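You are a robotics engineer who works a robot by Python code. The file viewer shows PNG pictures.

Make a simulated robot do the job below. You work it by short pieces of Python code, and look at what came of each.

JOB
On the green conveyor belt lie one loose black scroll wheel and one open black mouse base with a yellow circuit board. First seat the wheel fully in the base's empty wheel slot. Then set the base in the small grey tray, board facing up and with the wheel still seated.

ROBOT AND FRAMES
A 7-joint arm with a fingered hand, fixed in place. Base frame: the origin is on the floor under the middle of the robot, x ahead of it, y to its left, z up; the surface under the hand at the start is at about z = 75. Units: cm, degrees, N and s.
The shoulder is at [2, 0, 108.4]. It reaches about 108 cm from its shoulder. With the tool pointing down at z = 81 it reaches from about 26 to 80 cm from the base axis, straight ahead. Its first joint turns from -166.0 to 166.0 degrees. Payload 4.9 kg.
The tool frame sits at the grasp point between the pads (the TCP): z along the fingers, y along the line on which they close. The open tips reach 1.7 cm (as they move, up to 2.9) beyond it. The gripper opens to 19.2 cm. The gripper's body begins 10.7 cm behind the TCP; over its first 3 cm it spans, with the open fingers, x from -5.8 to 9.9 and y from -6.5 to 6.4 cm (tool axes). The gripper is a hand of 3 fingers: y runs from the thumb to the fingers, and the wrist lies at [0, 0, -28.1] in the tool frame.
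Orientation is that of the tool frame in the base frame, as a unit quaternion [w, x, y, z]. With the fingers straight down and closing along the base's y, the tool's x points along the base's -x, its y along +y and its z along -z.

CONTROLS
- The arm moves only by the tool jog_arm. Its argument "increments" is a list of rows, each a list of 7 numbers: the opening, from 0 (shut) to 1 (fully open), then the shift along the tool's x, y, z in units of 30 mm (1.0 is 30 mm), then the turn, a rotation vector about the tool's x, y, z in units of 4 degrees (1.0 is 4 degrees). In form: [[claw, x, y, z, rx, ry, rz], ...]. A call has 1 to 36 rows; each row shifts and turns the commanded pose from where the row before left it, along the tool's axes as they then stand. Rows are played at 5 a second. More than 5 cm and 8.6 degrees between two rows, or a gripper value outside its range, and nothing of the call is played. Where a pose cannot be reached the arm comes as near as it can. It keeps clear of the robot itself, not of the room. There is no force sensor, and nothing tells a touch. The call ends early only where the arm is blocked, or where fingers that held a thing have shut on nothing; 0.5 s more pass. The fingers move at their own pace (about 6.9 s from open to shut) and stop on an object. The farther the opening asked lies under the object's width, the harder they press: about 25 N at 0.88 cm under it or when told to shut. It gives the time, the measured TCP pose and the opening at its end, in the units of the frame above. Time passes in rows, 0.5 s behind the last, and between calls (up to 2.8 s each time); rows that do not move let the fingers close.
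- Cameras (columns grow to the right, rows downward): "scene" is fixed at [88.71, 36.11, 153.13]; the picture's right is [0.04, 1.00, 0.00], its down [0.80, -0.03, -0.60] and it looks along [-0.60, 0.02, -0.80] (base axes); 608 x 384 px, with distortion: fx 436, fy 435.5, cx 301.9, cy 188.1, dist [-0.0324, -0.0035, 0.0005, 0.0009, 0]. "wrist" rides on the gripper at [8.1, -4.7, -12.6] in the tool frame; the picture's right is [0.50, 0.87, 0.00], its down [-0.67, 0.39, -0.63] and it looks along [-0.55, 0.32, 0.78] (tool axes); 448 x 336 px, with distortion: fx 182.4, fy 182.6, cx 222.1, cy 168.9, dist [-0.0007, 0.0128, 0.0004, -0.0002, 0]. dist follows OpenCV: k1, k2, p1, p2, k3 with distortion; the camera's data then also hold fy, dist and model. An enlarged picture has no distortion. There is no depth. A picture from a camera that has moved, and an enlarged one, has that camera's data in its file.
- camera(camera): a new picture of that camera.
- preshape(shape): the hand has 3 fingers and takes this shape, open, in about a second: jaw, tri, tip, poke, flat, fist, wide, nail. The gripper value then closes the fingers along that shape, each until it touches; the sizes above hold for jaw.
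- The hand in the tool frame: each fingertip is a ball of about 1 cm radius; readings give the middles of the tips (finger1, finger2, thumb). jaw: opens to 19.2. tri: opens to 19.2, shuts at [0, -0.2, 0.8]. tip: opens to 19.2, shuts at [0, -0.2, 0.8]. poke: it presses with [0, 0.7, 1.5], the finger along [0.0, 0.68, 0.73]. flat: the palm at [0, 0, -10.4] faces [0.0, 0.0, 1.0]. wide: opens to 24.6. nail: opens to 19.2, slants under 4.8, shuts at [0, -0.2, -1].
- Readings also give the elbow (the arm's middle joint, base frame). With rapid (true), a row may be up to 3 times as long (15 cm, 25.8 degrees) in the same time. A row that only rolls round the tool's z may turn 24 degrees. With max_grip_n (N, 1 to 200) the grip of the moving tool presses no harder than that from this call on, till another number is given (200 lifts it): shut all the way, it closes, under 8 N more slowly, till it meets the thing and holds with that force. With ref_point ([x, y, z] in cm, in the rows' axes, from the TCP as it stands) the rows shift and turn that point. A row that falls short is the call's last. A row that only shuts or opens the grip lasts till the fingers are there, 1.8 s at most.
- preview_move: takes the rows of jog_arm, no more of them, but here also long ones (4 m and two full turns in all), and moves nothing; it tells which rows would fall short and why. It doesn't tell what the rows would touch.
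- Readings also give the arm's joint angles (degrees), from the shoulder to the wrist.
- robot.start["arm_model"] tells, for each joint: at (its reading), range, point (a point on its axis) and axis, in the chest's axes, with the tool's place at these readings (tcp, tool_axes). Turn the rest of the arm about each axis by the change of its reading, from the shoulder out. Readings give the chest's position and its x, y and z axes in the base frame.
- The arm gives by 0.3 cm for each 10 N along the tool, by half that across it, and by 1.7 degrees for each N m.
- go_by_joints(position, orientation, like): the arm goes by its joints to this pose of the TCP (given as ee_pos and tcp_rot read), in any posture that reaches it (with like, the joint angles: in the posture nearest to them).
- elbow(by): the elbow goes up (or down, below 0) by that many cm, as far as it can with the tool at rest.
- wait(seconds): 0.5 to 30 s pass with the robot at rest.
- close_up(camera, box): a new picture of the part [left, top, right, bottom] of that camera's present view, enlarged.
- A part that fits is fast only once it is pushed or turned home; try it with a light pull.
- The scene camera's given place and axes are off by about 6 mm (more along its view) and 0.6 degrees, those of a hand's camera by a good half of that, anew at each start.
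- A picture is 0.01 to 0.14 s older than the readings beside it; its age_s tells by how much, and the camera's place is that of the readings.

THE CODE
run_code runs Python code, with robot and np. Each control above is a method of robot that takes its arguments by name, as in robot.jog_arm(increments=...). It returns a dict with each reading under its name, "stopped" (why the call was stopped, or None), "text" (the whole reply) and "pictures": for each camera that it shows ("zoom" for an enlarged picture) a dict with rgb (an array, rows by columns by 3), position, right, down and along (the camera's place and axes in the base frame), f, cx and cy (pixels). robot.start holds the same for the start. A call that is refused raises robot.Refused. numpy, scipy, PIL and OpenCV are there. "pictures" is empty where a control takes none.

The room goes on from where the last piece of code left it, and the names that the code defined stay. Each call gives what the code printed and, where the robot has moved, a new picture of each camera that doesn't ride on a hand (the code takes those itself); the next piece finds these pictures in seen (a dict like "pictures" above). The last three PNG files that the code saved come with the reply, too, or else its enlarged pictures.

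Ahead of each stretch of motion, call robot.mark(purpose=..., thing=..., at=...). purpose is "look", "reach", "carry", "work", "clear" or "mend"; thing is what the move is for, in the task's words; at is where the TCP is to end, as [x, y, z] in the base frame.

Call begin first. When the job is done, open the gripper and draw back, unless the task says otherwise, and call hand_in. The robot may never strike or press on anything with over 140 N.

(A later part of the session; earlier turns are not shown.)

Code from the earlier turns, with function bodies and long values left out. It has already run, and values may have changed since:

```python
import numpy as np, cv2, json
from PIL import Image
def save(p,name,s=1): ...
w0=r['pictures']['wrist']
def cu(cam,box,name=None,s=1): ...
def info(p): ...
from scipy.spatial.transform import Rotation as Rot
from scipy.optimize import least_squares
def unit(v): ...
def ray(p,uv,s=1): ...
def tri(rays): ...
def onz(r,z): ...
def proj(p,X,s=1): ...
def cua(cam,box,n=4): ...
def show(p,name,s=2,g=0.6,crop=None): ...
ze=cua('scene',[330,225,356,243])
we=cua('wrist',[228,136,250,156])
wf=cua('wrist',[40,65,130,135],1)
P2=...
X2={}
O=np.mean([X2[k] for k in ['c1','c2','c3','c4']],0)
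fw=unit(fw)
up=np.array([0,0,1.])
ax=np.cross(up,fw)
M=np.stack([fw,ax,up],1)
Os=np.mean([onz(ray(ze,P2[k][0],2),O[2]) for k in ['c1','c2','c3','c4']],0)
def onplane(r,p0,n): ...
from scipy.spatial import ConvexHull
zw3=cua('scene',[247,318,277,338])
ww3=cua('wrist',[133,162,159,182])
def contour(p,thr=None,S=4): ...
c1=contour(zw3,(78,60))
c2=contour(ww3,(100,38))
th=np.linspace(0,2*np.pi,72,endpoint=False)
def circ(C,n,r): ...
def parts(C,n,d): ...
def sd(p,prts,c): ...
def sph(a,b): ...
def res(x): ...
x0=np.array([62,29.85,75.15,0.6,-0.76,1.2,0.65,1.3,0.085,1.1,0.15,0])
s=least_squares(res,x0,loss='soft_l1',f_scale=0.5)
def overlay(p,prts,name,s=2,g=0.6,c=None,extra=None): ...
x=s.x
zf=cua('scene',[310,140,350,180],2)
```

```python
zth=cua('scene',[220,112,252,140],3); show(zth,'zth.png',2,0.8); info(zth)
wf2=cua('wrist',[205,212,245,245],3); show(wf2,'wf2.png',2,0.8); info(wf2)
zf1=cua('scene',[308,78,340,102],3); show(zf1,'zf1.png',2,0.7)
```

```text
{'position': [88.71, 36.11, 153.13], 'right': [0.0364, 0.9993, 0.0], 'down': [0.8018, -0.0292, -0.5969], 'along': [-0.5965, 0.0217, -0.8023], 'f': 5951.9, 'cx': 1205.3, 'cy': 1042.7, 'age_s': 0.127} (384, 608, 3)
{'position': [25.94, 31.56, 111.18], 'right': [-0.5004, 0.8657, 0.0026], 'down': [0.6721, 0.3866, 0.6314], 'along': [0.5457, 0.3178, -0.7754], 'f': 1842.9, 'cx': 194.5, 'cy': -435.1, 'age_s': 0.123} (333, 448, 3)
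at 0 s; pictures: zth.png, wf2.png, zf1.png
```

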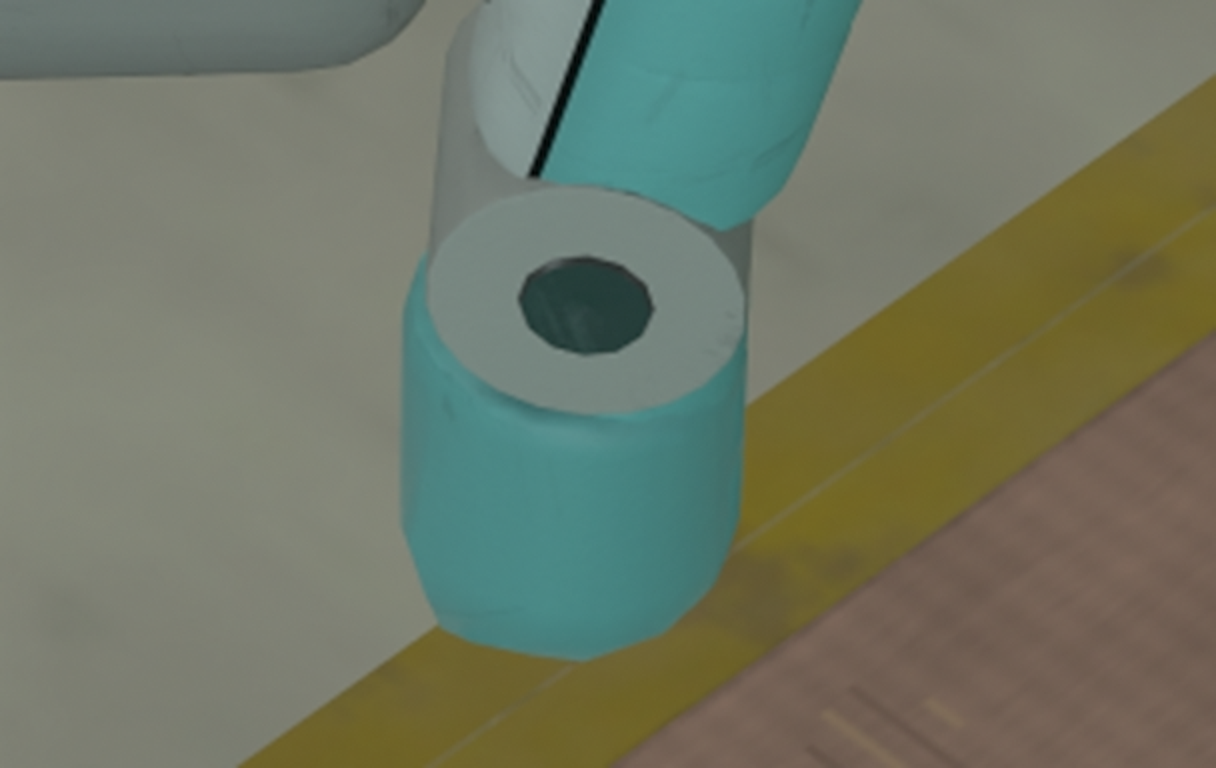

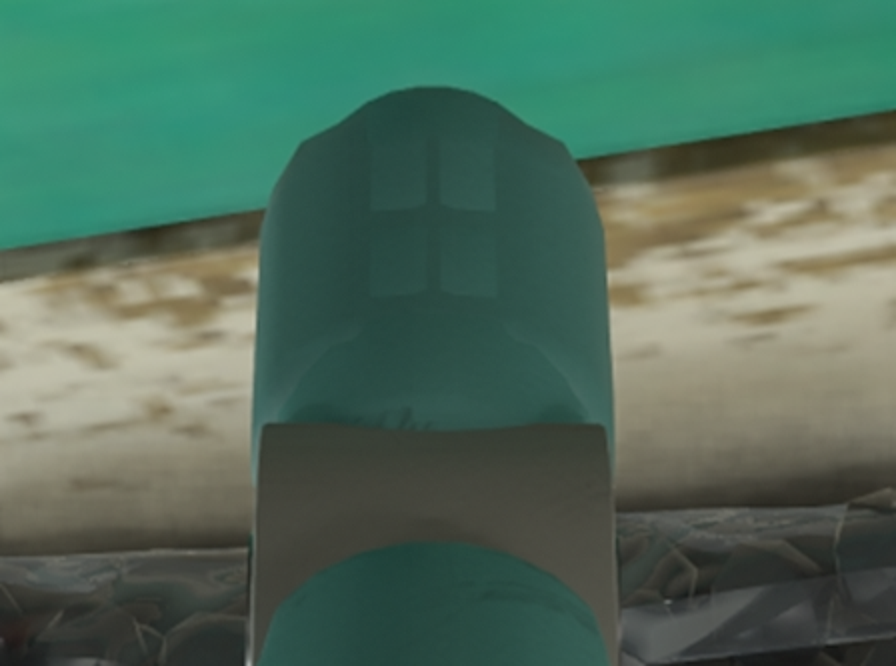

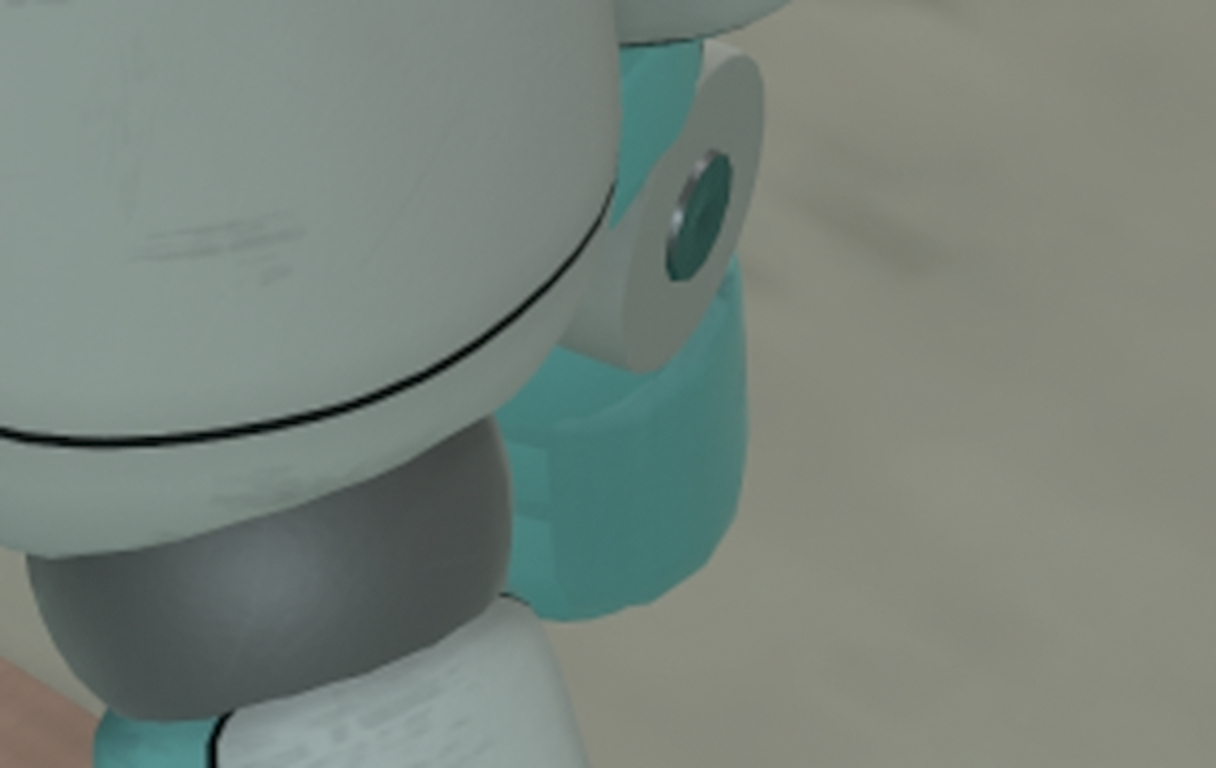

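```python
P3={'chipA':((353,582),(169,388)),'chipB':((250,645),(18,393)),'chipC':((340,752),(23,541)),'tabL':((750,240),(852,256)),'tabR':((968,482),(838,598)),'screw':((864,670),(593,688))}
for k,(a,b) in P3.items():
    X,e=tri([ray(ze,a,2),ray(we,b,2.5)]); print(k,(X-O)@M,e)
# rim: curve matching
rimS=[(690,175),(800,225),(890,292),(950,360),(995,450),(1015,540),(1005,620)]
rimW=np.array([(620,66),(700,78),(760,115),(820,170),(870,235),(905,310),(922,400),(915,480),(890,560),(845,640),(790,710),(720,775)],float)
def polyd(P,q):
    best=9e9
    for a,b in zip(P[:-1],P[1:]):
        t=np.clip((q-a)@(b-a)/((b-a)@(b-a)),0,1); best=min(best,np.linalg.norm(a+t*(b-a)-q))
    return best
Ow=np.mean([onz(ray(we,P2[k][1],2.5),O[2]) for k in ['c1','c2','c3','c4']],0)
for uv in rimS:
    zs=np.arange(-0.4,1.2,0.02); ds=[polyd(rimW,proj(we,onz(ray(ze,uv,2),O[2]+z)-Os+Ow,2.5)[0]) for z in zs]
    z=zs[np.argmin(ds)]; print(uv,(onz(ray(ze,uv,2),O[2]+z)-Os)@M,round(min(ds),1))
def Rq(q): return Rot.from_quat([q[1],q[2],q[3],q[0]])
def Qr(R): q=R.as_quat(); return [float(q[3]),float(q[0]),float(q[1]),float(q[2])]
cmdP=np.array(robot.start['ee_pos'],float); cmdR=Rq(robot.start['tcp_rot'])
def rows_from(poses,P,R):
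    rows=[]
    for g,p,r in poses:
        rows.append([float(g)]+(R.inv().apply(p-P)/3).tolist()+(np.degrees((R.inv()*r).as_rotvec())/4).tolist()); P,R=p,r
    return rows
e_t=np.array([-0.866,-0.5,0])
def Rhand(az,tilt):
    e=np.array([np.cos(np.radians(az)),np.sin(np.radians(az)),0])
    R0=Rot.from_euler('z',az+30,degrees=True)*Rq([0,0,1,0])
    return Rot.from_rotvec(np.cross(up,e)*np.radians(tilt))*R0
Rpick=Rhand(-44.8,0); Rplace=Rhand(-147.2,56)
pin_t=e_t*1.2+np.array([0,0,0.8])
Ppick=np.array([61.5,30.2,76.5])-Rpick.apply(pin_t); Pplace=O+np.array([0,0,2.2])-Rplace.apply(pin_t)
poses=[(0.3,Ppick+[0,0,5],Rpick),(0.3,Ppick,Rpick),(0.3,Ppick+[0,0,5],Rpick)]
for t in np.linspace(0,1,11)[1:]:
    poses.append((0.3,Ppick*(1-t)+Pplace*t+[0,0,5],Rhand(-44.8-102.4*t,56*t)))
poses.append((0.3,Pplace,Rplace))
r=robot.preview_move(increments=rows_from(poses,cmdP,cmdR)); print(r)
print('wrist',Pplace+Rplace.apply([0,0,-28.1]))
sc=robot.start['pictures']['scene']
for uv in [(229,96),(236,22),(80,93),(219,30),(135,55)]: print(uv,onz(ray(sc,uv),91))
```

```text
chipA [-2.008  0.671  0.313] [0.106, 0.106]
chipB [-2.881  0.682  0.322] [0.115, 0.115]
chipC [-2.89  -0.323  0.35 ] [0.113, 0.113]
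tabL [1.934 1.292 0.177] [0.083, 0.083]
tabR [ 1.94  -1.057  0.196] [0.09, 0.09]
screw [ 0.504 -1.731  0.059] [0.098, 0.098]
(690, 175) [1.81  1.856 0.38 ] 0.2
(800, 225) [2.198 1.128 0.34 ] 0.0
(890, 292) [2.378 0.367 0.32 ] 0.3
(950, 360) [ 2.185 -0.458  0.74 ] 2.0
(995, 450) [ 2.298 -0.907  0.06 ] 5.1
(1015, 540) [ 1.957 -1.538  0.08 ] 0.0
(1005, 620) [ 1.404 -2.072  0.32 ] 0.3
{'stopped': None, 'text': 'every row is in reach\nfingertips at the last pose, as now bent (base frame): [[49.3, 50.0, 86.6], [46.8, 37.5, 73.6], [36.8, 52.9, 73.5]]', 'every row is in reach': '', 'fingertips at the last pose, as now bent (base frame)': [[49.3, 50.0, 86.6], [46.8, 37.5, 73.6], [36.8, 52.9, 73.5]], 'pictures': {}}
wrist [24.302 33.758 94.212]
(229, 96) [17.659 23.26  91.   ]
(236, 22) [-9.919 23.184 91.   ]
(80, 93) [15.252 -9.003 91.   ]
(219, 30) [-6.634 19.2   91.   ]
(135, 55) [ 2.47  0.37 91.  ]
at 0 s; pictures: scene
```

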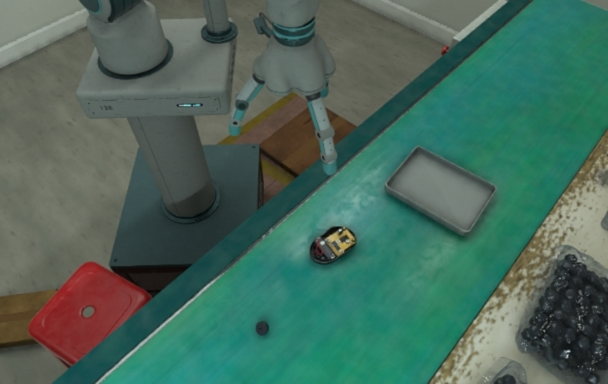

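```python
V0={'read':{k:v for k,v in robot.start.items() if k not in('pictures',)}}
V0['th']=cua('wrist',[25,70,135,165],2); V0['f1']=cua('wrist',[325,70,435,165],2)
V0['tray']=cua('wrist',[290,105,370,200],2); V0['rail']=cua('wrist',[160,85,220,115],2)
V0['srail']=cua('scene',[245,210,295,255],2); V0['sth']=cua('scene',[215,85,275,140],2); V0['sf2']=cua('scene',[300,120,350,178],2)
def mont(ps,name,s=1,g=0.8,cols=2):
    ims=[show(p,'/tmp/t.png',s,g) for p in ps]; w=max(i.width for i in ims); h=max(i.height for i in ims)
    out=Image.new('RGB',(w*cols,h*((len(ims)+cols-1)//cols)))
    for k,i in enumerate(ims): out.paste(i,((k%cols)*w,(k//cols)*h))
    out.save(name)
mont([V0['th'],V0['f1'],V0['tray'],V0['rail']],'m1.png',1.5)
mont([V0['srail'],V0['sth'],V0['sf2']],'m2.png',1)
AM=robot.start['arm_model']; CH=np.array(robot.start['chest position'])
def fk(q):
    T=np.eye(4)
    for i in range(7):
        Rm=Rot.from_rotvec(unit(AM['axis'][i])*np.radians(q[i]-AM['at'][i])).as_matrix(); p=np.array(AM['point'][i])
        A=np.eye(4);A[:3,:3]=Rm;A[:3,3]=p-Rm@p; T=T@A
    return T[:3,:3]@AM['tcp']+T[:3,3]+CH, Rot.from_matrix(T[:3,:3]@np.array(AM['tool_axes']).T)
def ik(P,R,q):
    q=np.array(q,float)
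    for it in range(30):
        p,r=fk(q); e=np.r_[P-p,30*(R*r.inv()).as_rotvec()]
        if np.linalg.norm(e)<1e-3:break
        J=np.zeros((6,7))
        for i in range(7):
            d=q.copy();d[i]+=0.01;p2,r2=fk(d);J[:,i]=np.r_[p2-p,30*(r2*r.inv()).as_rotvec()]/0.01
        q+=np.linalg.pinv(J)@e
    return q
q=robot.start['joint angles']
for g,p,r in poses: q=ik(p,r,q); print(np.round(q))
```

```text
[-34.  40.  13.  70.   0.  57. -41.]
[-34.  44.  14.  69.   0.  53. -41.]
[-34.  40.  13.  70.   0.  57. -41.]
[-33.  39.  13.  70.   7.  58. -35.]
[-33.  37.  13.  72.  13.  56. -29.]
[-32.  34.  15.  76.  21.  52. -24.]
[-33.  30.  17.  81.  28.  45. -21.]
[-33.  25.  19.  87.  37.  37. -19.]
[-35.  20.  22.  92.  49.  28. -19.]
[-37.  14.  27.  96.  66.  18. -26.]
[-39.   2.  45.  90.  95.  10. -45.]
[-42. -27.  88.  69. 126.   1. -66.]
[-50. -71. 144.  39. 132. -19. -64.]
[-50. -62. 156.  19. 130. -19. -61.]
at 0 s; pictures: m1.png, t.png, m2.png
```

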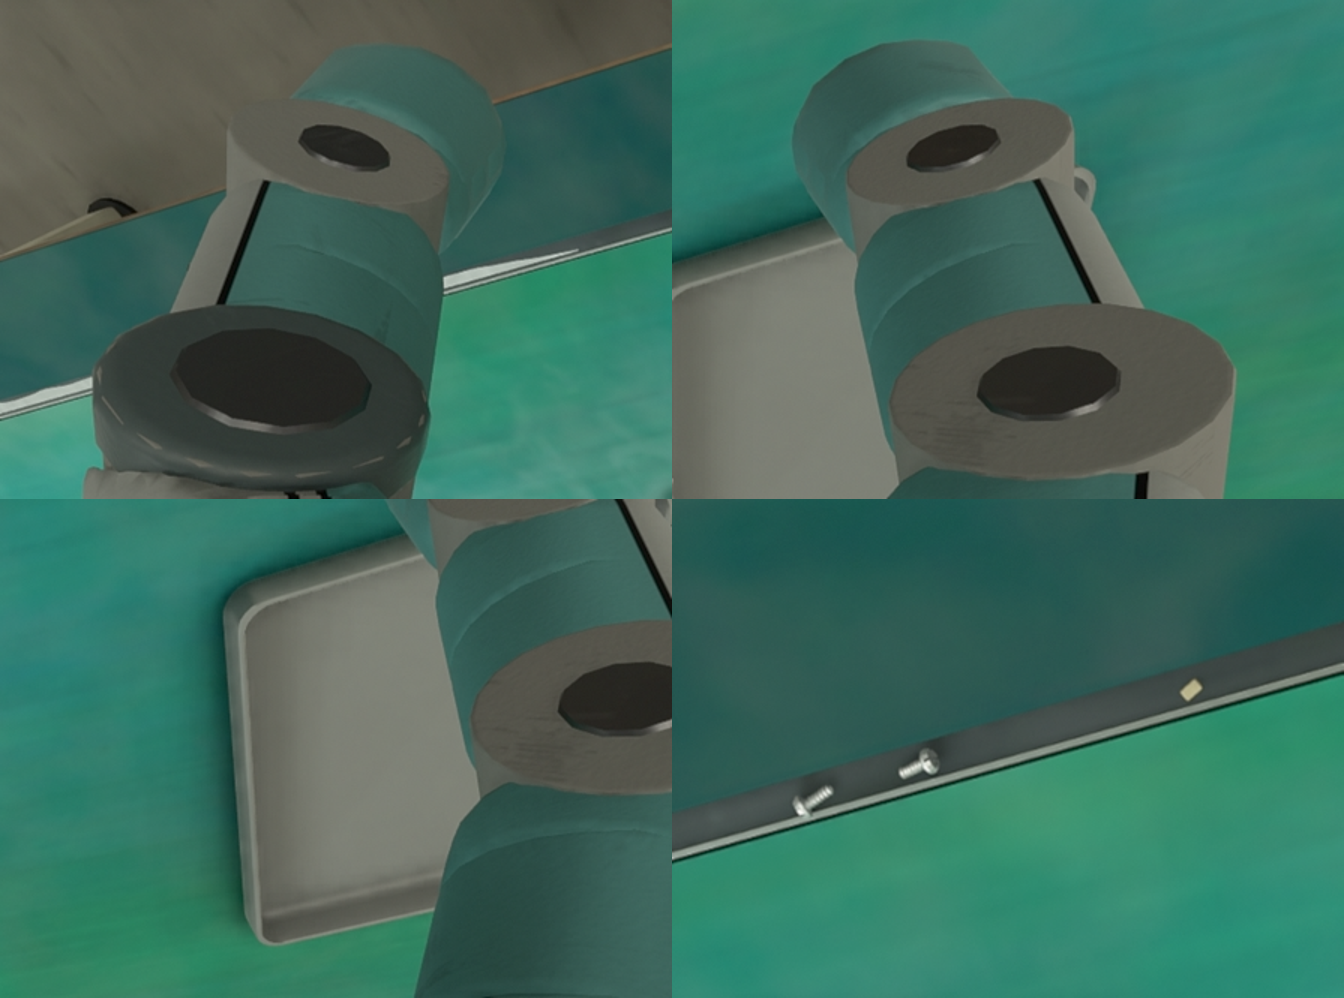

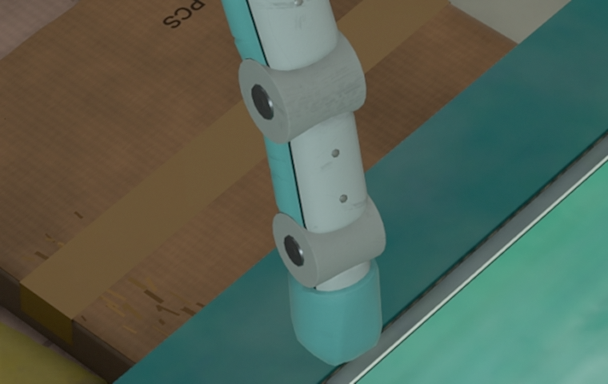

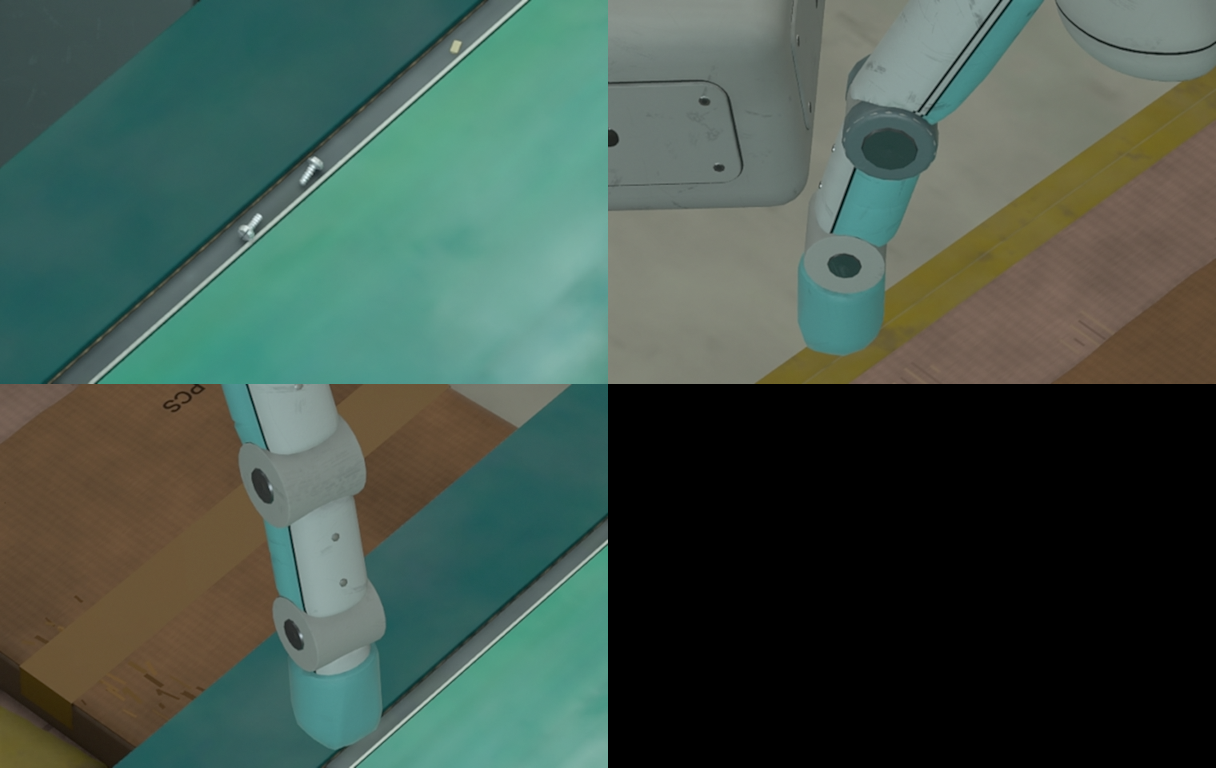

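```python
from scipy.spatial.transform import Slerp
cmdG=1.0; LOG=[]
def play(poses,**kw):
    global cmdP,cmdR,cmdG,last
    r=robot.jog_arm(increments=rows_from(poses,cmdP,cmdR),**kw)
    cmdG,cmdP,cmdR=poses[-1]; cmdP=np.array(cmdP,float); last=r; LOG.append((cmdG,cmdP.copy(),cmdR,r))
    print(r['text']); print('stopped',r['stopped'],'| meas-cmd',np.array(r['ee_pos'])-cmdP,np.degrees((Rq(r['tcp_rot'])*cmdR.inv()).as_rotvec()))
    return r
def ease(t): return t*t*(3-2*t)
def line(P,R,g,n,sm=True,frm=None):
    g0,P0,R0=frm if frm else (cmdG,cmdP,cmdR)
    sl=Slerp([0,1],Rot.concatenate([R0,R])); out=[]
    for t in np.linspace(0,1,n+1)[1:]:
        s=ease(t) if sm else t
        out.append((g0+(g-g0)*t,P0+(np.array(P)-P0)*s,sl(min(s,1))))
    return out
robot.mark(purpose='reach',thing='black scroll wheel',at=[60.7,31.0,76.5])
r=play(line([49,33.4,89.5],Rhand(-38,0),0.56,15))
V1={'read':r}
V1['w']=robot.camera(camera='wrist')['pictures']['wrist']; save(V1['w'],'w1.png',2); info(V1['w'])
```

```text
clock: 4.1
ee_pos: [48.81, 33.41, 89.3]
tcp_rot: [0.0, 0.069, 0.998, 0.0]
finger_gap: 10.69
shape: jaw
fingertips: [[5.35, 3.2, 0.66], [-5.53, 3.2, 0.69], [0.02, -6.28, 0.76]]
joint angles: [-42.5, 20.3, 15.5, 88.6, -0.1, 55.6, -39.4]
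elbow: [16.98, 13.84, 137.74]
joints allow a turn about the tool's z of: [210.0, -130.0]
chest position: [0.21, -0.09, 108.65]
chest axes: [[1.0, 0.0004, -0.001], [-0.0004, 1.0, 0.001], [0.001, -0.001, 1.0]]
stopped None | meas-cmd [-0.19  0.01 -0.2 ] [-0.   -0.    0.09]
{'position': [40.18, 29.86, 101.96], 'right': [-0.3761, 0.9266, 0.0003], 'down': [0.7192, 0.2917, 0.6306], 'along': [0.5842, 0.2374, -0.7761], 'f': 182.4, 'cx': 222.1, 'cy': 168.9, 'fy': 182.6, 'dist': [-0.0007, 0.0128, 0.0004, -0.0002, 0.0], 'model': 'radial', 'age_s': 0.136} (336, 448, 3)
at 4 s; pictures: scene, w1.png
```

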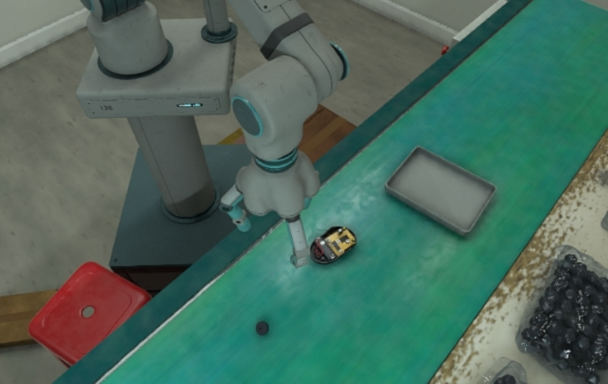

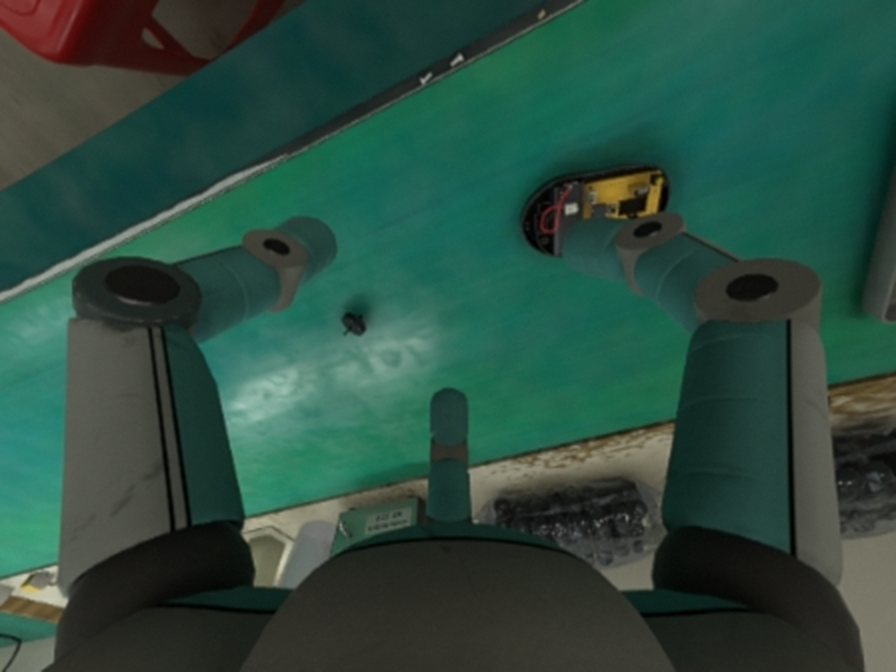

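```python
def show(p,name,s=2,g=0.6,crop=None):
    a=255*(np.clip(p['rgb'],0,255)/255.)**g
    im=Image.fromarray(a.astype(np.uint8)); im=im.resize((int(im.width*s),int(im.height*s)),Image.BICUBIC)
    if crop: im=im.crop(crop)
    if name: im.save(name)
    return im
def mont(ps,name,s=1,g=0.8,cols=2):
    ims=[p if isinstance(p,Image.Image) else show(p,None,s,g) for p in ps]; w=max(i.width for i in ims); h=max(i.height for i in ims)
    out=Image.new('RGB',(w*cols,h*((len(ims)+cols-1)//cols)))
    for k,i in enumerate(ims): out.paste(i,((k%cols)*w,(k//cols)*h))
    out.save(name)
V1['th']=cua('wrist',[30,90,180,180],2); V1['f1']=cua('wrist',[270,90,420,180],2)
V1['m']=cua('wrist',[275,75,340,120],3); V1['rail']=cua('wrist',[200,0,285,55],2)
V1['wh']=cua('wrist',[162,150,192,173],3); V1['f2']=cua('wrist',[200,188,250,240],2)
V1['sth']=cua('scene',[210,180,270,238],2); V1['sf2']=cua('scene',[275,215,325,275],2)
mont([V1['th'],V1['f1'],V1['f2'],V1['rail']],'m1.png',1.5)
mont([V1['sth'],V1['sf2']],'m2.png',1.25)
mont([V1['m'],V1['wh']],'m3.png',2,0.7)
```

```text
at 4 s; pictures: m1.png, m2.png, m3.png
```

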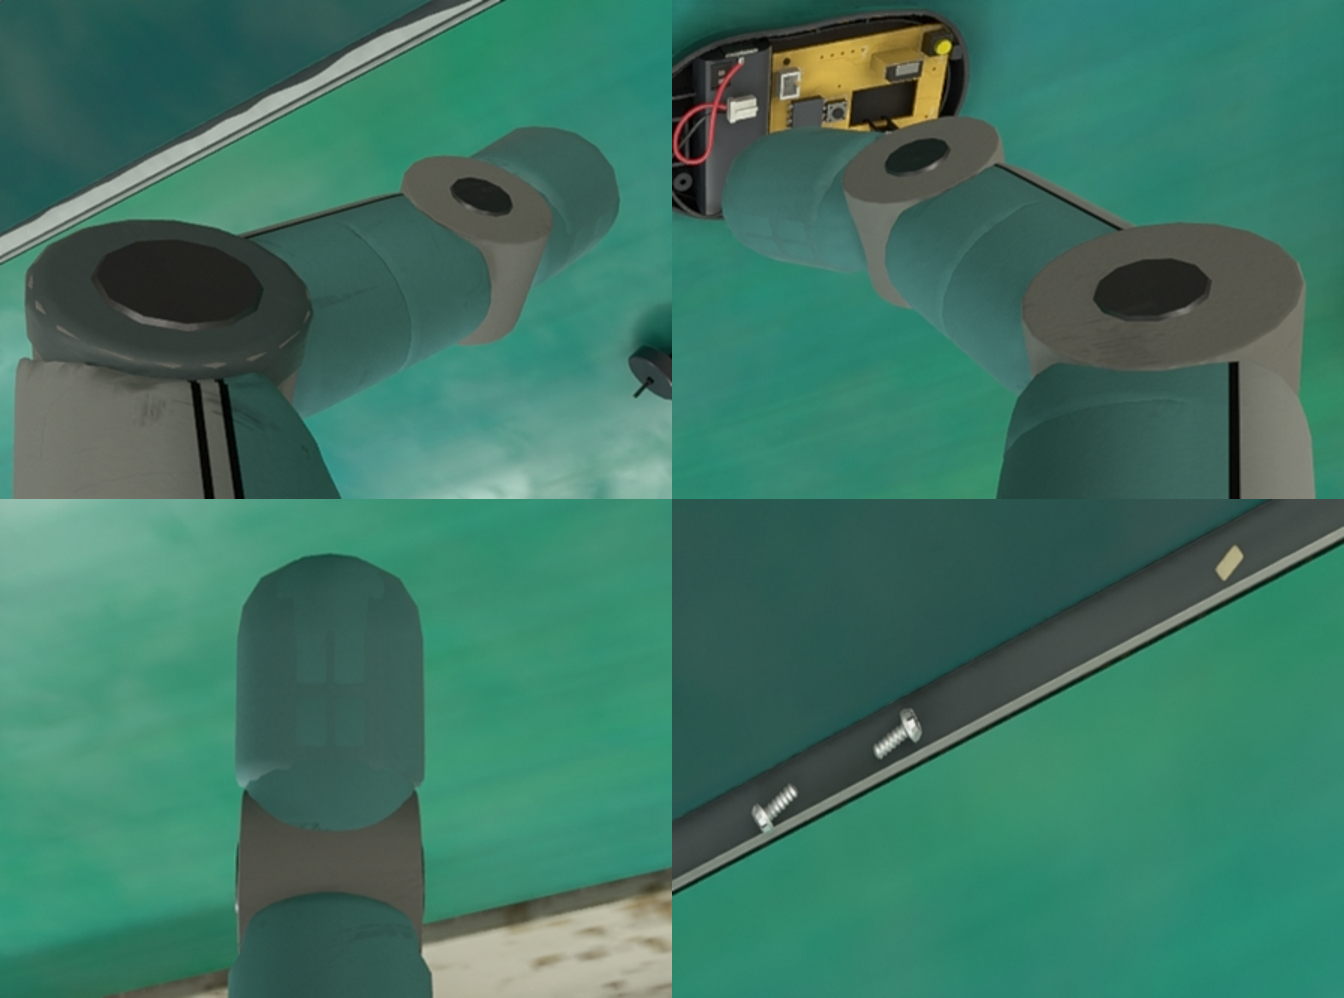

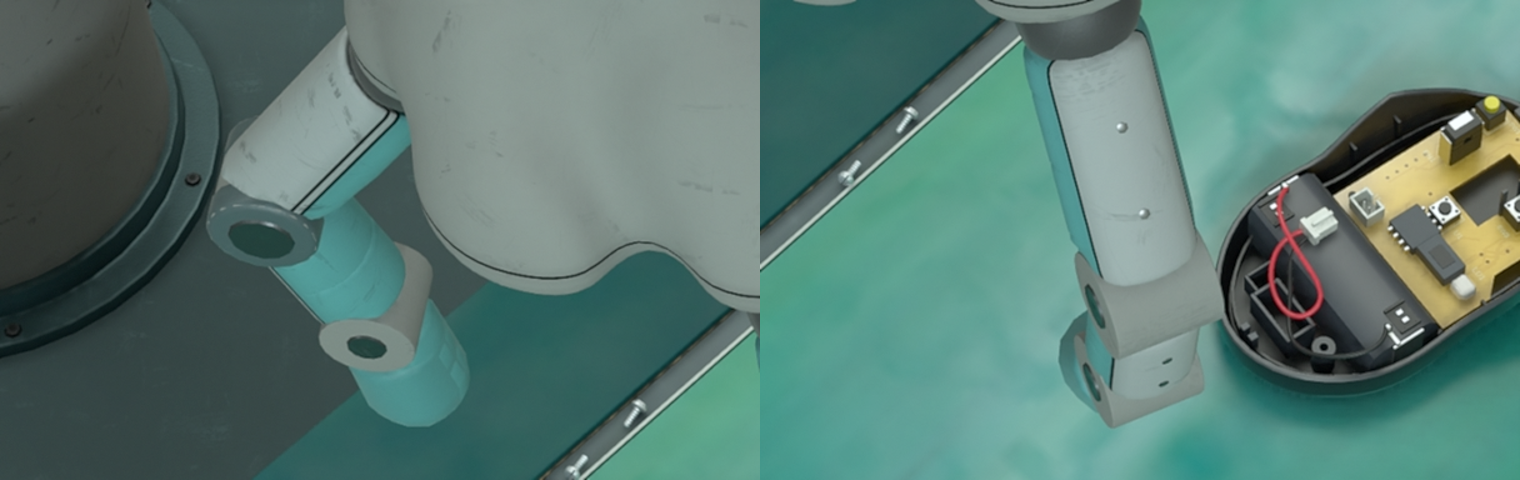

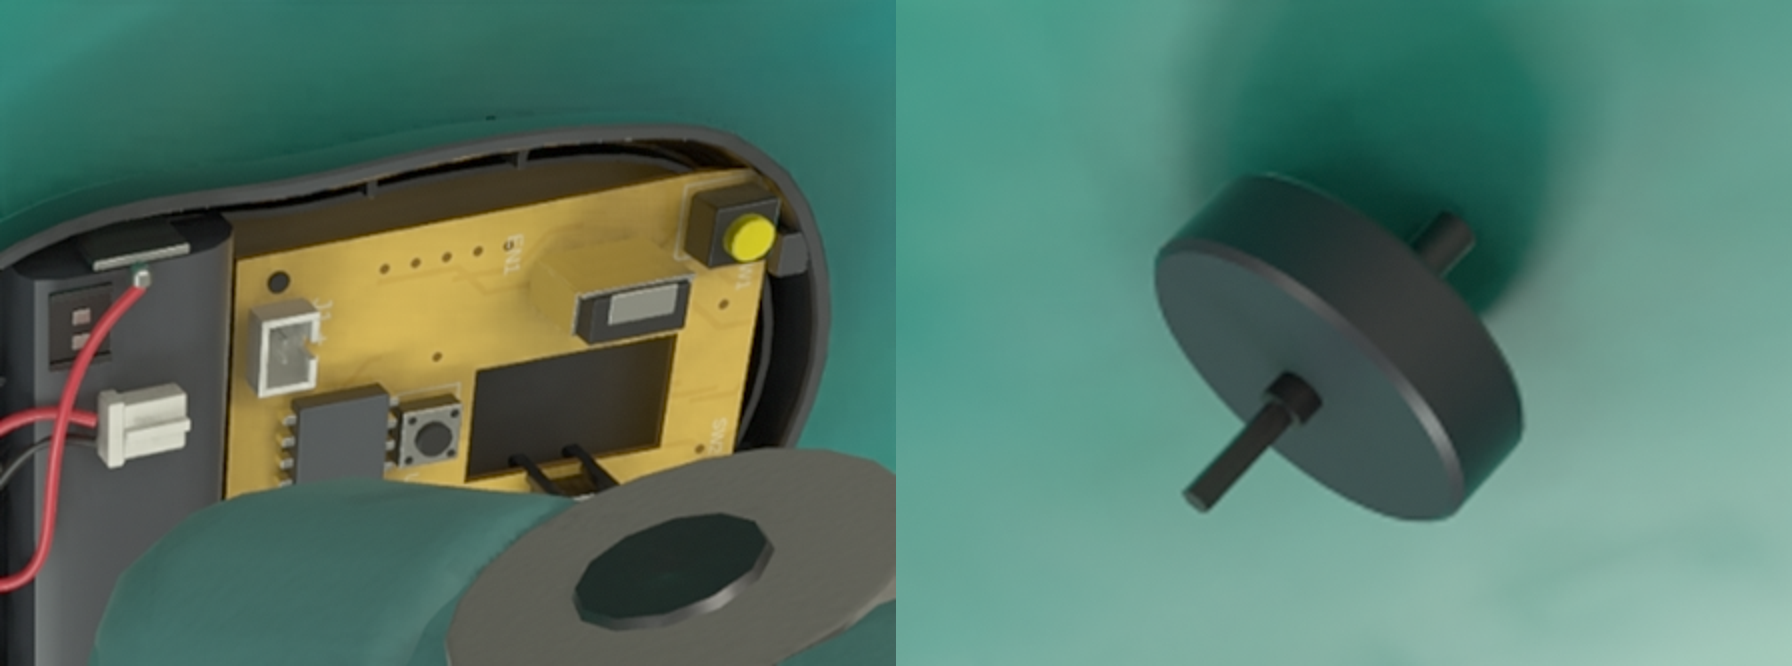

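```python
def camR(p): 
    U,_,Vt=np.linalg.svd(np.stack([p['right'],p['down'],p['along']],1)); return Rot.from_matrix(U@Vt)
# nominal mount from the readings
def mount(V,p): 
    R=Rq(V['read']['tcp_rot']); return R.inv().apply(p['position']-np.array(V['read']['ee_pos'])),R.inv()*camR(p)
m0=mount(V0,w0); m1=mount(V1,V1['w']); print(m0[0],m1[0],np.degrees((m0[1].inv()*m1[1]).as_rotvec()))
MP=(m0[0]+m1[0])/2; MR=Rot.concatenate([m0[1],m1[1]]).mean()
OBS=[] # (view, cam, pic, uv, scale, name)
for k,(a,b) in P2.items():
    if k in('encA','encB'):continue
    OBS+=[(0,'s',ze,a,2,k),(0,'w',we,b,2.5,k)]
for k,uv in dict(sw1=(751,238),c1=(676,334),c4=(476,371),c3=(465,482),c2=(660,446),mid=(434,439),v1=(724,303),v2=(699,449),v3=(437,356),v4=(384,268),v5=(478,251)).items(): OBS.append((1,'w',V1['m'],uv,2,k))
OBS+=[(0,'w',V0['rail'],(518,191),1.5,'chip'),(0,'s',V0['srail'],(455.5,46.5),1,'chip'),(1,'w',V1['rail'],(557,63),1.5,'chip'),
(1,'w',V1['wh'],(299,501),2,'tip'),(0,'w',ww3,(314,438),2,'tip'),(0,'s',zw3,(503,421),2,'tip')]
# pins: (finger angle, side, joint)
OBS+=[(0,'w',V0['th'],(344,146),1.5,(-90,1,'d')),(0,'w',V0['th'],(272,377),1.5,(-90,1,'m')),(0,'w',V0['f1'],(281,146),1.5,(30,-1,'d')),(0,'w',V0['f1'],(377,381),1.5,(30,-1,'m')),
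(0,'s',V0['sth'],(236,265.5),1,(-90,-1,'d')),(0,'s',V0['sth'],(281,149),1,(-90,-1,'m')),(0,'s',V0['sf2'],(293,250),1,(150,1,'d')),(0,'s',V0['sf2'],(261.5,102),1,(150,1,'m')),(0,'s',zf1,(700,217),2,(30,1,'d')),
(1,'w',V1['th'],(481,194),1.5,(-90,1,'d')),(1,'w',V1['th'],(178,282),1.5,(-90,1,'m')),(1,'w',V1['f1'],(245,156),1.5,(30,-1,'d')),(1,'w',V1['f1'],(480,287),1.5,(30,-1,'m')),
(1,'s',V1['sth'],(366,347),1.25,(-90,-1,'d')),(1,'s',V1['sth'],(261,242),1.25,(-90,-1,'m')),(1,'s',V1['sf2'],(330,380),1.25,(150,1,'d')),(1,'s',V1['sf2'],(331,303),1.25,(150,1,'m'))]
VW=[w0,V1['w']]
def toolpose(p): R=camR(p)*MR.inv(); return p['position']-R.apply(MP),R
def setcam(p,P,R):
    q=dict(p); m=R.as_matrix(); q.update(position=P,right=m[:,0],down=m[:,1],along=m[:,2]); return q
def rv(d): return Rot.from_rotvec(np.radians(d))
def fixs(p,c=None):
    c=CAL if c is None else c
    return setcam(p,p['position']+c[0:3],rv(c[3:6])*camR(p))
def fixw(p,c=None,T=None):
    c=CAL if c is None else c
    P,R=T if T else toolpose(p)
    return setcam(p,P+R.apply(MP+c[6:9]),R*rv(c[9:12])*MR)
def BA(verbose=True):
    global CAL,PTS,TP,FG
    names=sorted({o[5] for o in OBS if isinstance(o[5],str)}); nv=len(VW)
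    X0=[tri([ray(o[2],o[3],o[4]) for o in OBS if o[5]==n])[0] for n in names]
    T0=[toolpose(p) for p in VW]
    def un(x):
        c=x[:12]; t=x[12:12+6*nv].reshape(nv,6); i=12+6*nv; fg=x[i:i+4*nv].reshape(nv,4); i+=4*nv; L=x[i:i+3]; i+=3
        return c,t,fg,L,x[i:].reshape(-1,3)
    def f(x,raw=False):
        c,t,fg,L,X=un(x); T=[(P+d[:3],rv(d[3:])*R) for (P,R),d in zip(T0,t)]; out=[]; cache={}
        for v,cam,p,uv,s,n in OBS:
            if id(p) not in cache: cache[id(p)]=fixs(p,c) if cam=='s' else fixw(p,c,T[v])
            q=cache[id(p)]
            if isinstance(n,str): Y=X[names.index(n)]; sg=0.012
            else:
                a=np.radians(n[0]); rho,z=fg[v,:2] if n[2]=='d' else fg[v,2:]; l=L[0] if n[2]=='d' else (L[2] if n[0]==-90 else L[1])
                Y=T[v][0]+T[v][1].apply([rho*np.cos(a)-n[1]*l*np.sin(a),rho*np.sin(a)+n[1]*l*np.cos(a),z]); sg=0.03
            e=(proj(q,Y,s)[0]-uv)/s/q['f']*((Y-q['position'])@q['along']); out.append(e if raw else e/sg)
        if raw: return out
        return np.concatenate(out+[c[:3]/0.6,c[3:6]/0.5,c[6:9]/0.3,c[9:12]/0.3,(t[:,:3]/0.05).ravel(),(t[:,3:]/0.1).ravel(),(fg.ravel()-x0[12+6*nv:12+10*nv])/20])
    x0=np.r_[np.zeros(12+6*nv),np.tile([8,-1,9,-5],nv),1.1,1.3,1.4,np.ravel(X0)]
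    s=least_squares(f,x0,loss='soft_l1'); c,t,fg,L,X=un(s.x)
    CAL=c; PTS=dict(zip(names,X)); TP=[(P+d[:3],rv(d[3:])*R) for (P,R),d in zip(T0,t)]; FG=fg
    sd_=np.sqrt(np.diag(np.linalg.inv(s.jac.T@s.jac)))
    print('cal',c,'\nsd',sd_[:12],'\ntool',t,'\nfing',fg,L)
    for o,e in zip(OBS,f(s.x,True)):
        if np.linalg.norm(e)>0.03: print(o[0],o[1],o[5],e)
    print('tip',PTS['tip'],un(sd_)[4][names.index('tip')],'slot',np.mean([PTS[k] for k in ['c1','c2','c3','c4']],0),'chip',PTS['chip'])
BA()
```

```text
[  8.265  -4.765 -12.463] [  8.059  -4.704 -12.66 ] [0.106 0.002 0.037]
cal [-0.44  -0.408 -0.568 -0.004  0.215  0.242  0.002 -0.145 -0.109  0.053 -0.211  0.263] 
sd [0.267 0.225 0.383 0.171 0.175 0.117 0.061 0.052 0.313 0.167 0.181 0.095] 
tool [[ 0.005  0.     0.006 -0.077 -0.029  0.027]
 [-0.002  0.002 -0.003  0.058  0.015 -0.029]] 
fing [[10.164 -1.833  8.661 -5.769]
 [ 7.762 -1.503  8.491 -5.71 ]] [1.006 1.164 1.273]
0 w (-90, 1, 'd') [0.02  0.054]
0 w (-90, 1, 'm') [-0.031 -0.023]
0 w (30, -1, 'd') [ 0.049 -0.009]
0 s (-90, -1, 'd') [ 0.026 -0.02 ]
0 s (150, 1, 'd') [0.021 0.036]
0 s (150, 1, 'm') [-0.066 -0.038]
1 w (-90, 1, 'd') [-0.648 -0.431]
1 w (-90, 1, 'm') [0.1   0.005]
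1 w (30, -1, 'd') [-0.058  0.063]
1 w (30, -1, 'm') [0.203 0.008]
1 s (-90, -1, 'd') [-0.715  0.06 ]
1 s (-90, -1, 'm') [ 0.042 -0.014]
1 s (150, 1, 'd') [-0.02  -0.113]
1 s (150, 1, 'm') [0.036 0.033]
tip [62.213 28.928 76.936] [0.114 0.074 0.349] slot [43.769 45.712 75.678] chip [37.258 34.32  74.928]
at 4 s; pictures: none, as the robot has not moved
```

```python
def BA():
    global CAL,PTS,TP,FG
    names=sorted({o[5] for o in OBS if isinstance(o[5],str)}); nv=len(VW)
    pins=sorted({(o[0],o[5][0],o[5][2]) for o in OBS if not isinstance(o[5],str)}); npn=len(pins)
    X0=[tri([ray(o[2],o[3],o[4]) for o in OBS if o[5]==n])[0] for n in names]
    T0=[toolpose(p) for p in VW]; fg0=np.array([[7,-1.6] if p[2]=='d' else [8.5,-5.7] for p in pins])
    def un(x):
        c=x[:12]; t=x[12:12+6*nv].reshape(nv,6); i=12+6*nv; fg=x[i:i+2*npn].reshape(npn,2); i+=2*npn; L=x[i:i+3]; i+=3
        return c,t,fg,L,x[i:].reshape(-1,3)
    def f(x,raw=False):
        c,t,fg,L,X=un(x); T=[(P+d[:3],rv(d[3:])*R) for (P,R),d in zip(T0,t)]; out=[]; cache={}
        for v,cam,p,uv,s,n in OBS:
            if id(p) not in cache: cache[id(p)]=fixs(p,c) if cam=='s' else fixw(p,c,T[v])
            q=cache[id(p)]
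            if isinstance(n,str): Y=X[names.index(n)]; sg=0.012
            else:
                a=np.radians(n[0]); rho,z=fg[pins.index((v,n[0],n[2]))]; l=L[0] if n[2]=='d' else (L[2] if n[0]==-90 else L[1])
                Y=T[v][0]+T[v][1].apply([rho*np.cos(a)-n[1]*l*np.sin(a),rho*np.sin(a)+n[1]*l*np.cos(a),z]); sg=0.03
            e=(proj(q,Y,s)[0]-uv)/s/q['f']*((Y-q['position'])@q['along']); out.append(e if raw else e/sg)
        if raw: return out
        return np.concatenate(out+[c[:3]/0.5,c[3:6]/0.4,c[6:9]/0.25,c[9:12]/0.25,(t[:,:3]/0.05).ravel(),(t[:,3:]/0.1).ravel(),(fg-fg0).ravel()/20])
    x0=np.r_[np.zeros(12+6*nv),fg0.ravel(),1.1,1.3,1.4,np.ravel(X0)]
    s=least_squares(f,x0,loss='soft_l1',f_scale=2); c,t,fg,L,X=un(s.x)
    CAL=c; PTS=dict(zip(names,X)); TP=[(P+d[:3],rv(d[3:])*R) for (P,R),d in zip(T0,t)]; FG=dict(zip(pins,fg))
    sd_=np.sqrt(np.diag(np.linalg.inv(s.jac.T@s.jac)))
    print('cal',c,'\nsd',sd_[:12],'\ntool',t,'\nL',L)
    for k in FG: print(k,FG[k])
    for o,e in zip(OBS,f(s.x,True)):
        if np.linalg.norm(e)>0.03: print(o[0],o[1],o[5],e)
    print('tip',PTS['tip'],un(sd_)[4][names.index('tip')],'slot',np.mean([PTS[k] for k in ['c1','c2','c3','c4']],0),'chip',PTS['chip'])
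BA()
```

```text
cal [-0.391 -0.237 -0.449 -0.099  0.181  0.292  0.004 -0.124 -0.105  0.132 -0.175  0.197] 
sd [0.293 0.279 0.316 0.2   0.205 0.177 0.063 0.066 0.239 0.192 0.162 0.177] 
tool [[-0.015 -0.012  0.014 -0.032 -0.048  0.016]
 [ 0.019  0.014 -0.01   0.018  0.037 -0.043]] 
L [1.093 1.132 1.335]
(0, -90, 'd') [10.144 -1.887]
(0, -90, 'm') [ 8.58  -5.836]
(0, 30, 'd') [10.09  -1.918]
(0, 30, 'm') [ 8.703 -5.748]
(0, 150, 'd') [10.366 -2.103]
(0, 150, 'm') [ 8.869 -5.856]
(1, -90, 'd') [ 6.989 -1.862]
(1, -90, 'm') [ 8.505 -5.802]
(1, 30, 'd') [ 7.823 -1.557]
(1, 30, 'm') [ 8.41  -5.554]
(1, 150, 'd') [ 8.111 -1.942]
(1, 150, 'm') [ 8.408 -5.618]
tip [62.247 28.938 76.862] [0.105 0.14  0.283] slot [43.757 45.739 75.585] chip [37.242 34.317 74.848]
at 4 s; pictures: none, as the robot has not moved
```

```python
robot.mark(purpose='reach',thing='black scroll wheel',at=[60.4,30.8,77.0])
r=play(line([60.4,30.85,82.5],Rhand(-44.8,0),0.215,14))
V2={'read':r}
V2['w']=robot.camera(camera='wrist')['pictures']['wrist']; save(V2['w'],'w2.png',2); info(V2['w']); print(toolpose(V2['w'])[0])
V2['s']=cua('scene',[200,245,320,345],2); show(V2['s'],'s2.png',2,0.8)
```

```text
clock: 7.5
ee_pos: [60.23, 30.94, 82.47]
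tcp_rot: [-0.001, 0.126, 0.992, 0.0]
finger_gap: 4.02
shape: jaw
fingertips: [[2.55, 1.46, 0.85], [-2.59, 1.42, 0.77], [-0.02, -3.12, 0.78]]
joint angles: [-34.7, 38.8, 13.7, 71.0, -0.5, 56.6, -40.4]
elbow: [25.33, 16.03, 130.46]
joints allow a turn about the tool's z of: [210.0, -130.0]
chest position: [0.51, -0.64, 108.68]
chest axes: [[1.0, 0.0004, -0.0055], [-0.0004, 1.0, 0.0059], [0.0055, -0.0059, 1.0]]
stopped None | meas-cmd [-0.17  0.09 -0.03] [0.015 0.114 0.323]
{'position': [51.23, 28.37, 95.05], 'right': [-0.2659, 0.964, 0.0006], 'down': [0.7501, 0.2065, 0.6282], 'along': [0.6055, 0.1675, -0.778], 'f': 182.4, 'cx': 222.1, 'cy': 168.9, 'fy': 182.6, 'dist': [-0.0007, 0.0128, 0.0004, -0.0002, 0.0], 'model': 'radial', 'age_s': 0.124} (336, 448, 3)
[60.272 30.888 82.451]
at 8 s; pictures: scene, w2.png, s2.png
```

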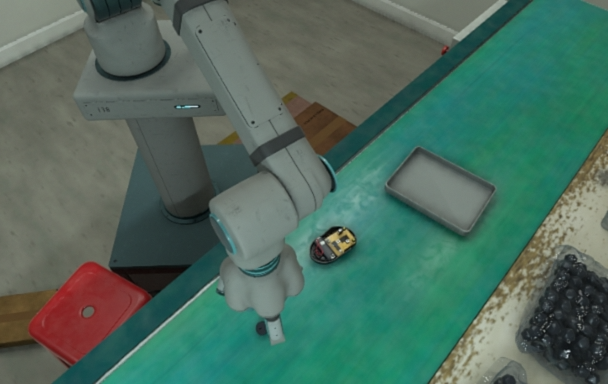

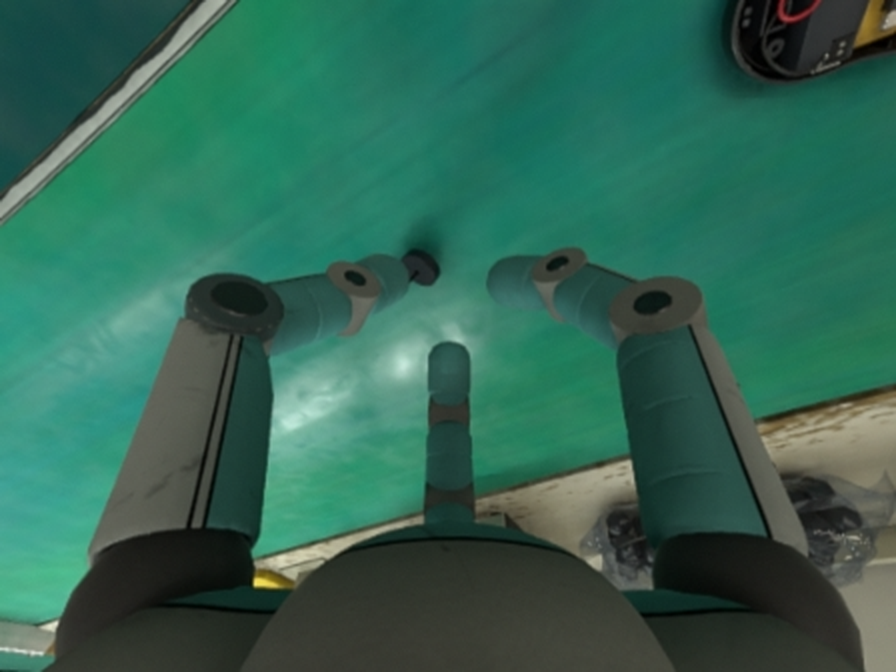

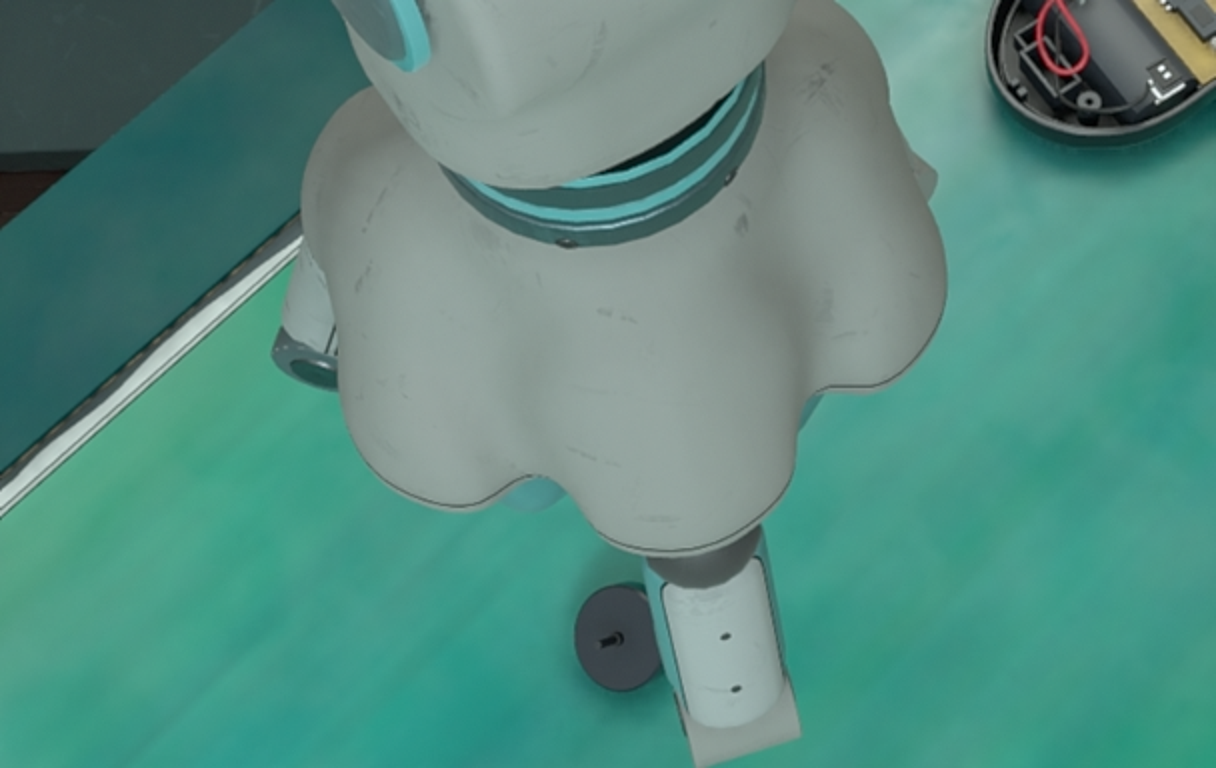

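```python
V2['th']=cua('wrist',[90,110,220,185],2); V2['f1']=cua('wrist',[230,110,360,185],2)
V2['wh']=cua('wrist',[192,120,228,147],3); V2['f2']=cua('wrist',[195,165,255,220],2); V2['m']=cua('wrist',[360,0,448,50],2)
mont([V2['th'],V2['f1'],V2['f2'],V2['m']],'m1.png',1.5)
show(V2['wh'],'m2.png',2.5,0.6)
V2['sm']=cua('scene',[305,238,345,268],3); show(V2['sm'],'m3.png',2,0.6)
for k in ['th','f1','wh','m']: print(V2[k]['position'])
```

```text
[51.23 28.37 95.05]
[51.23 28.37 95.05]
[51.23 28.37 95.05]
[51.23 28.37 95.05]
at 8 s; pictures: m1.png, m2.png, m3.png
```

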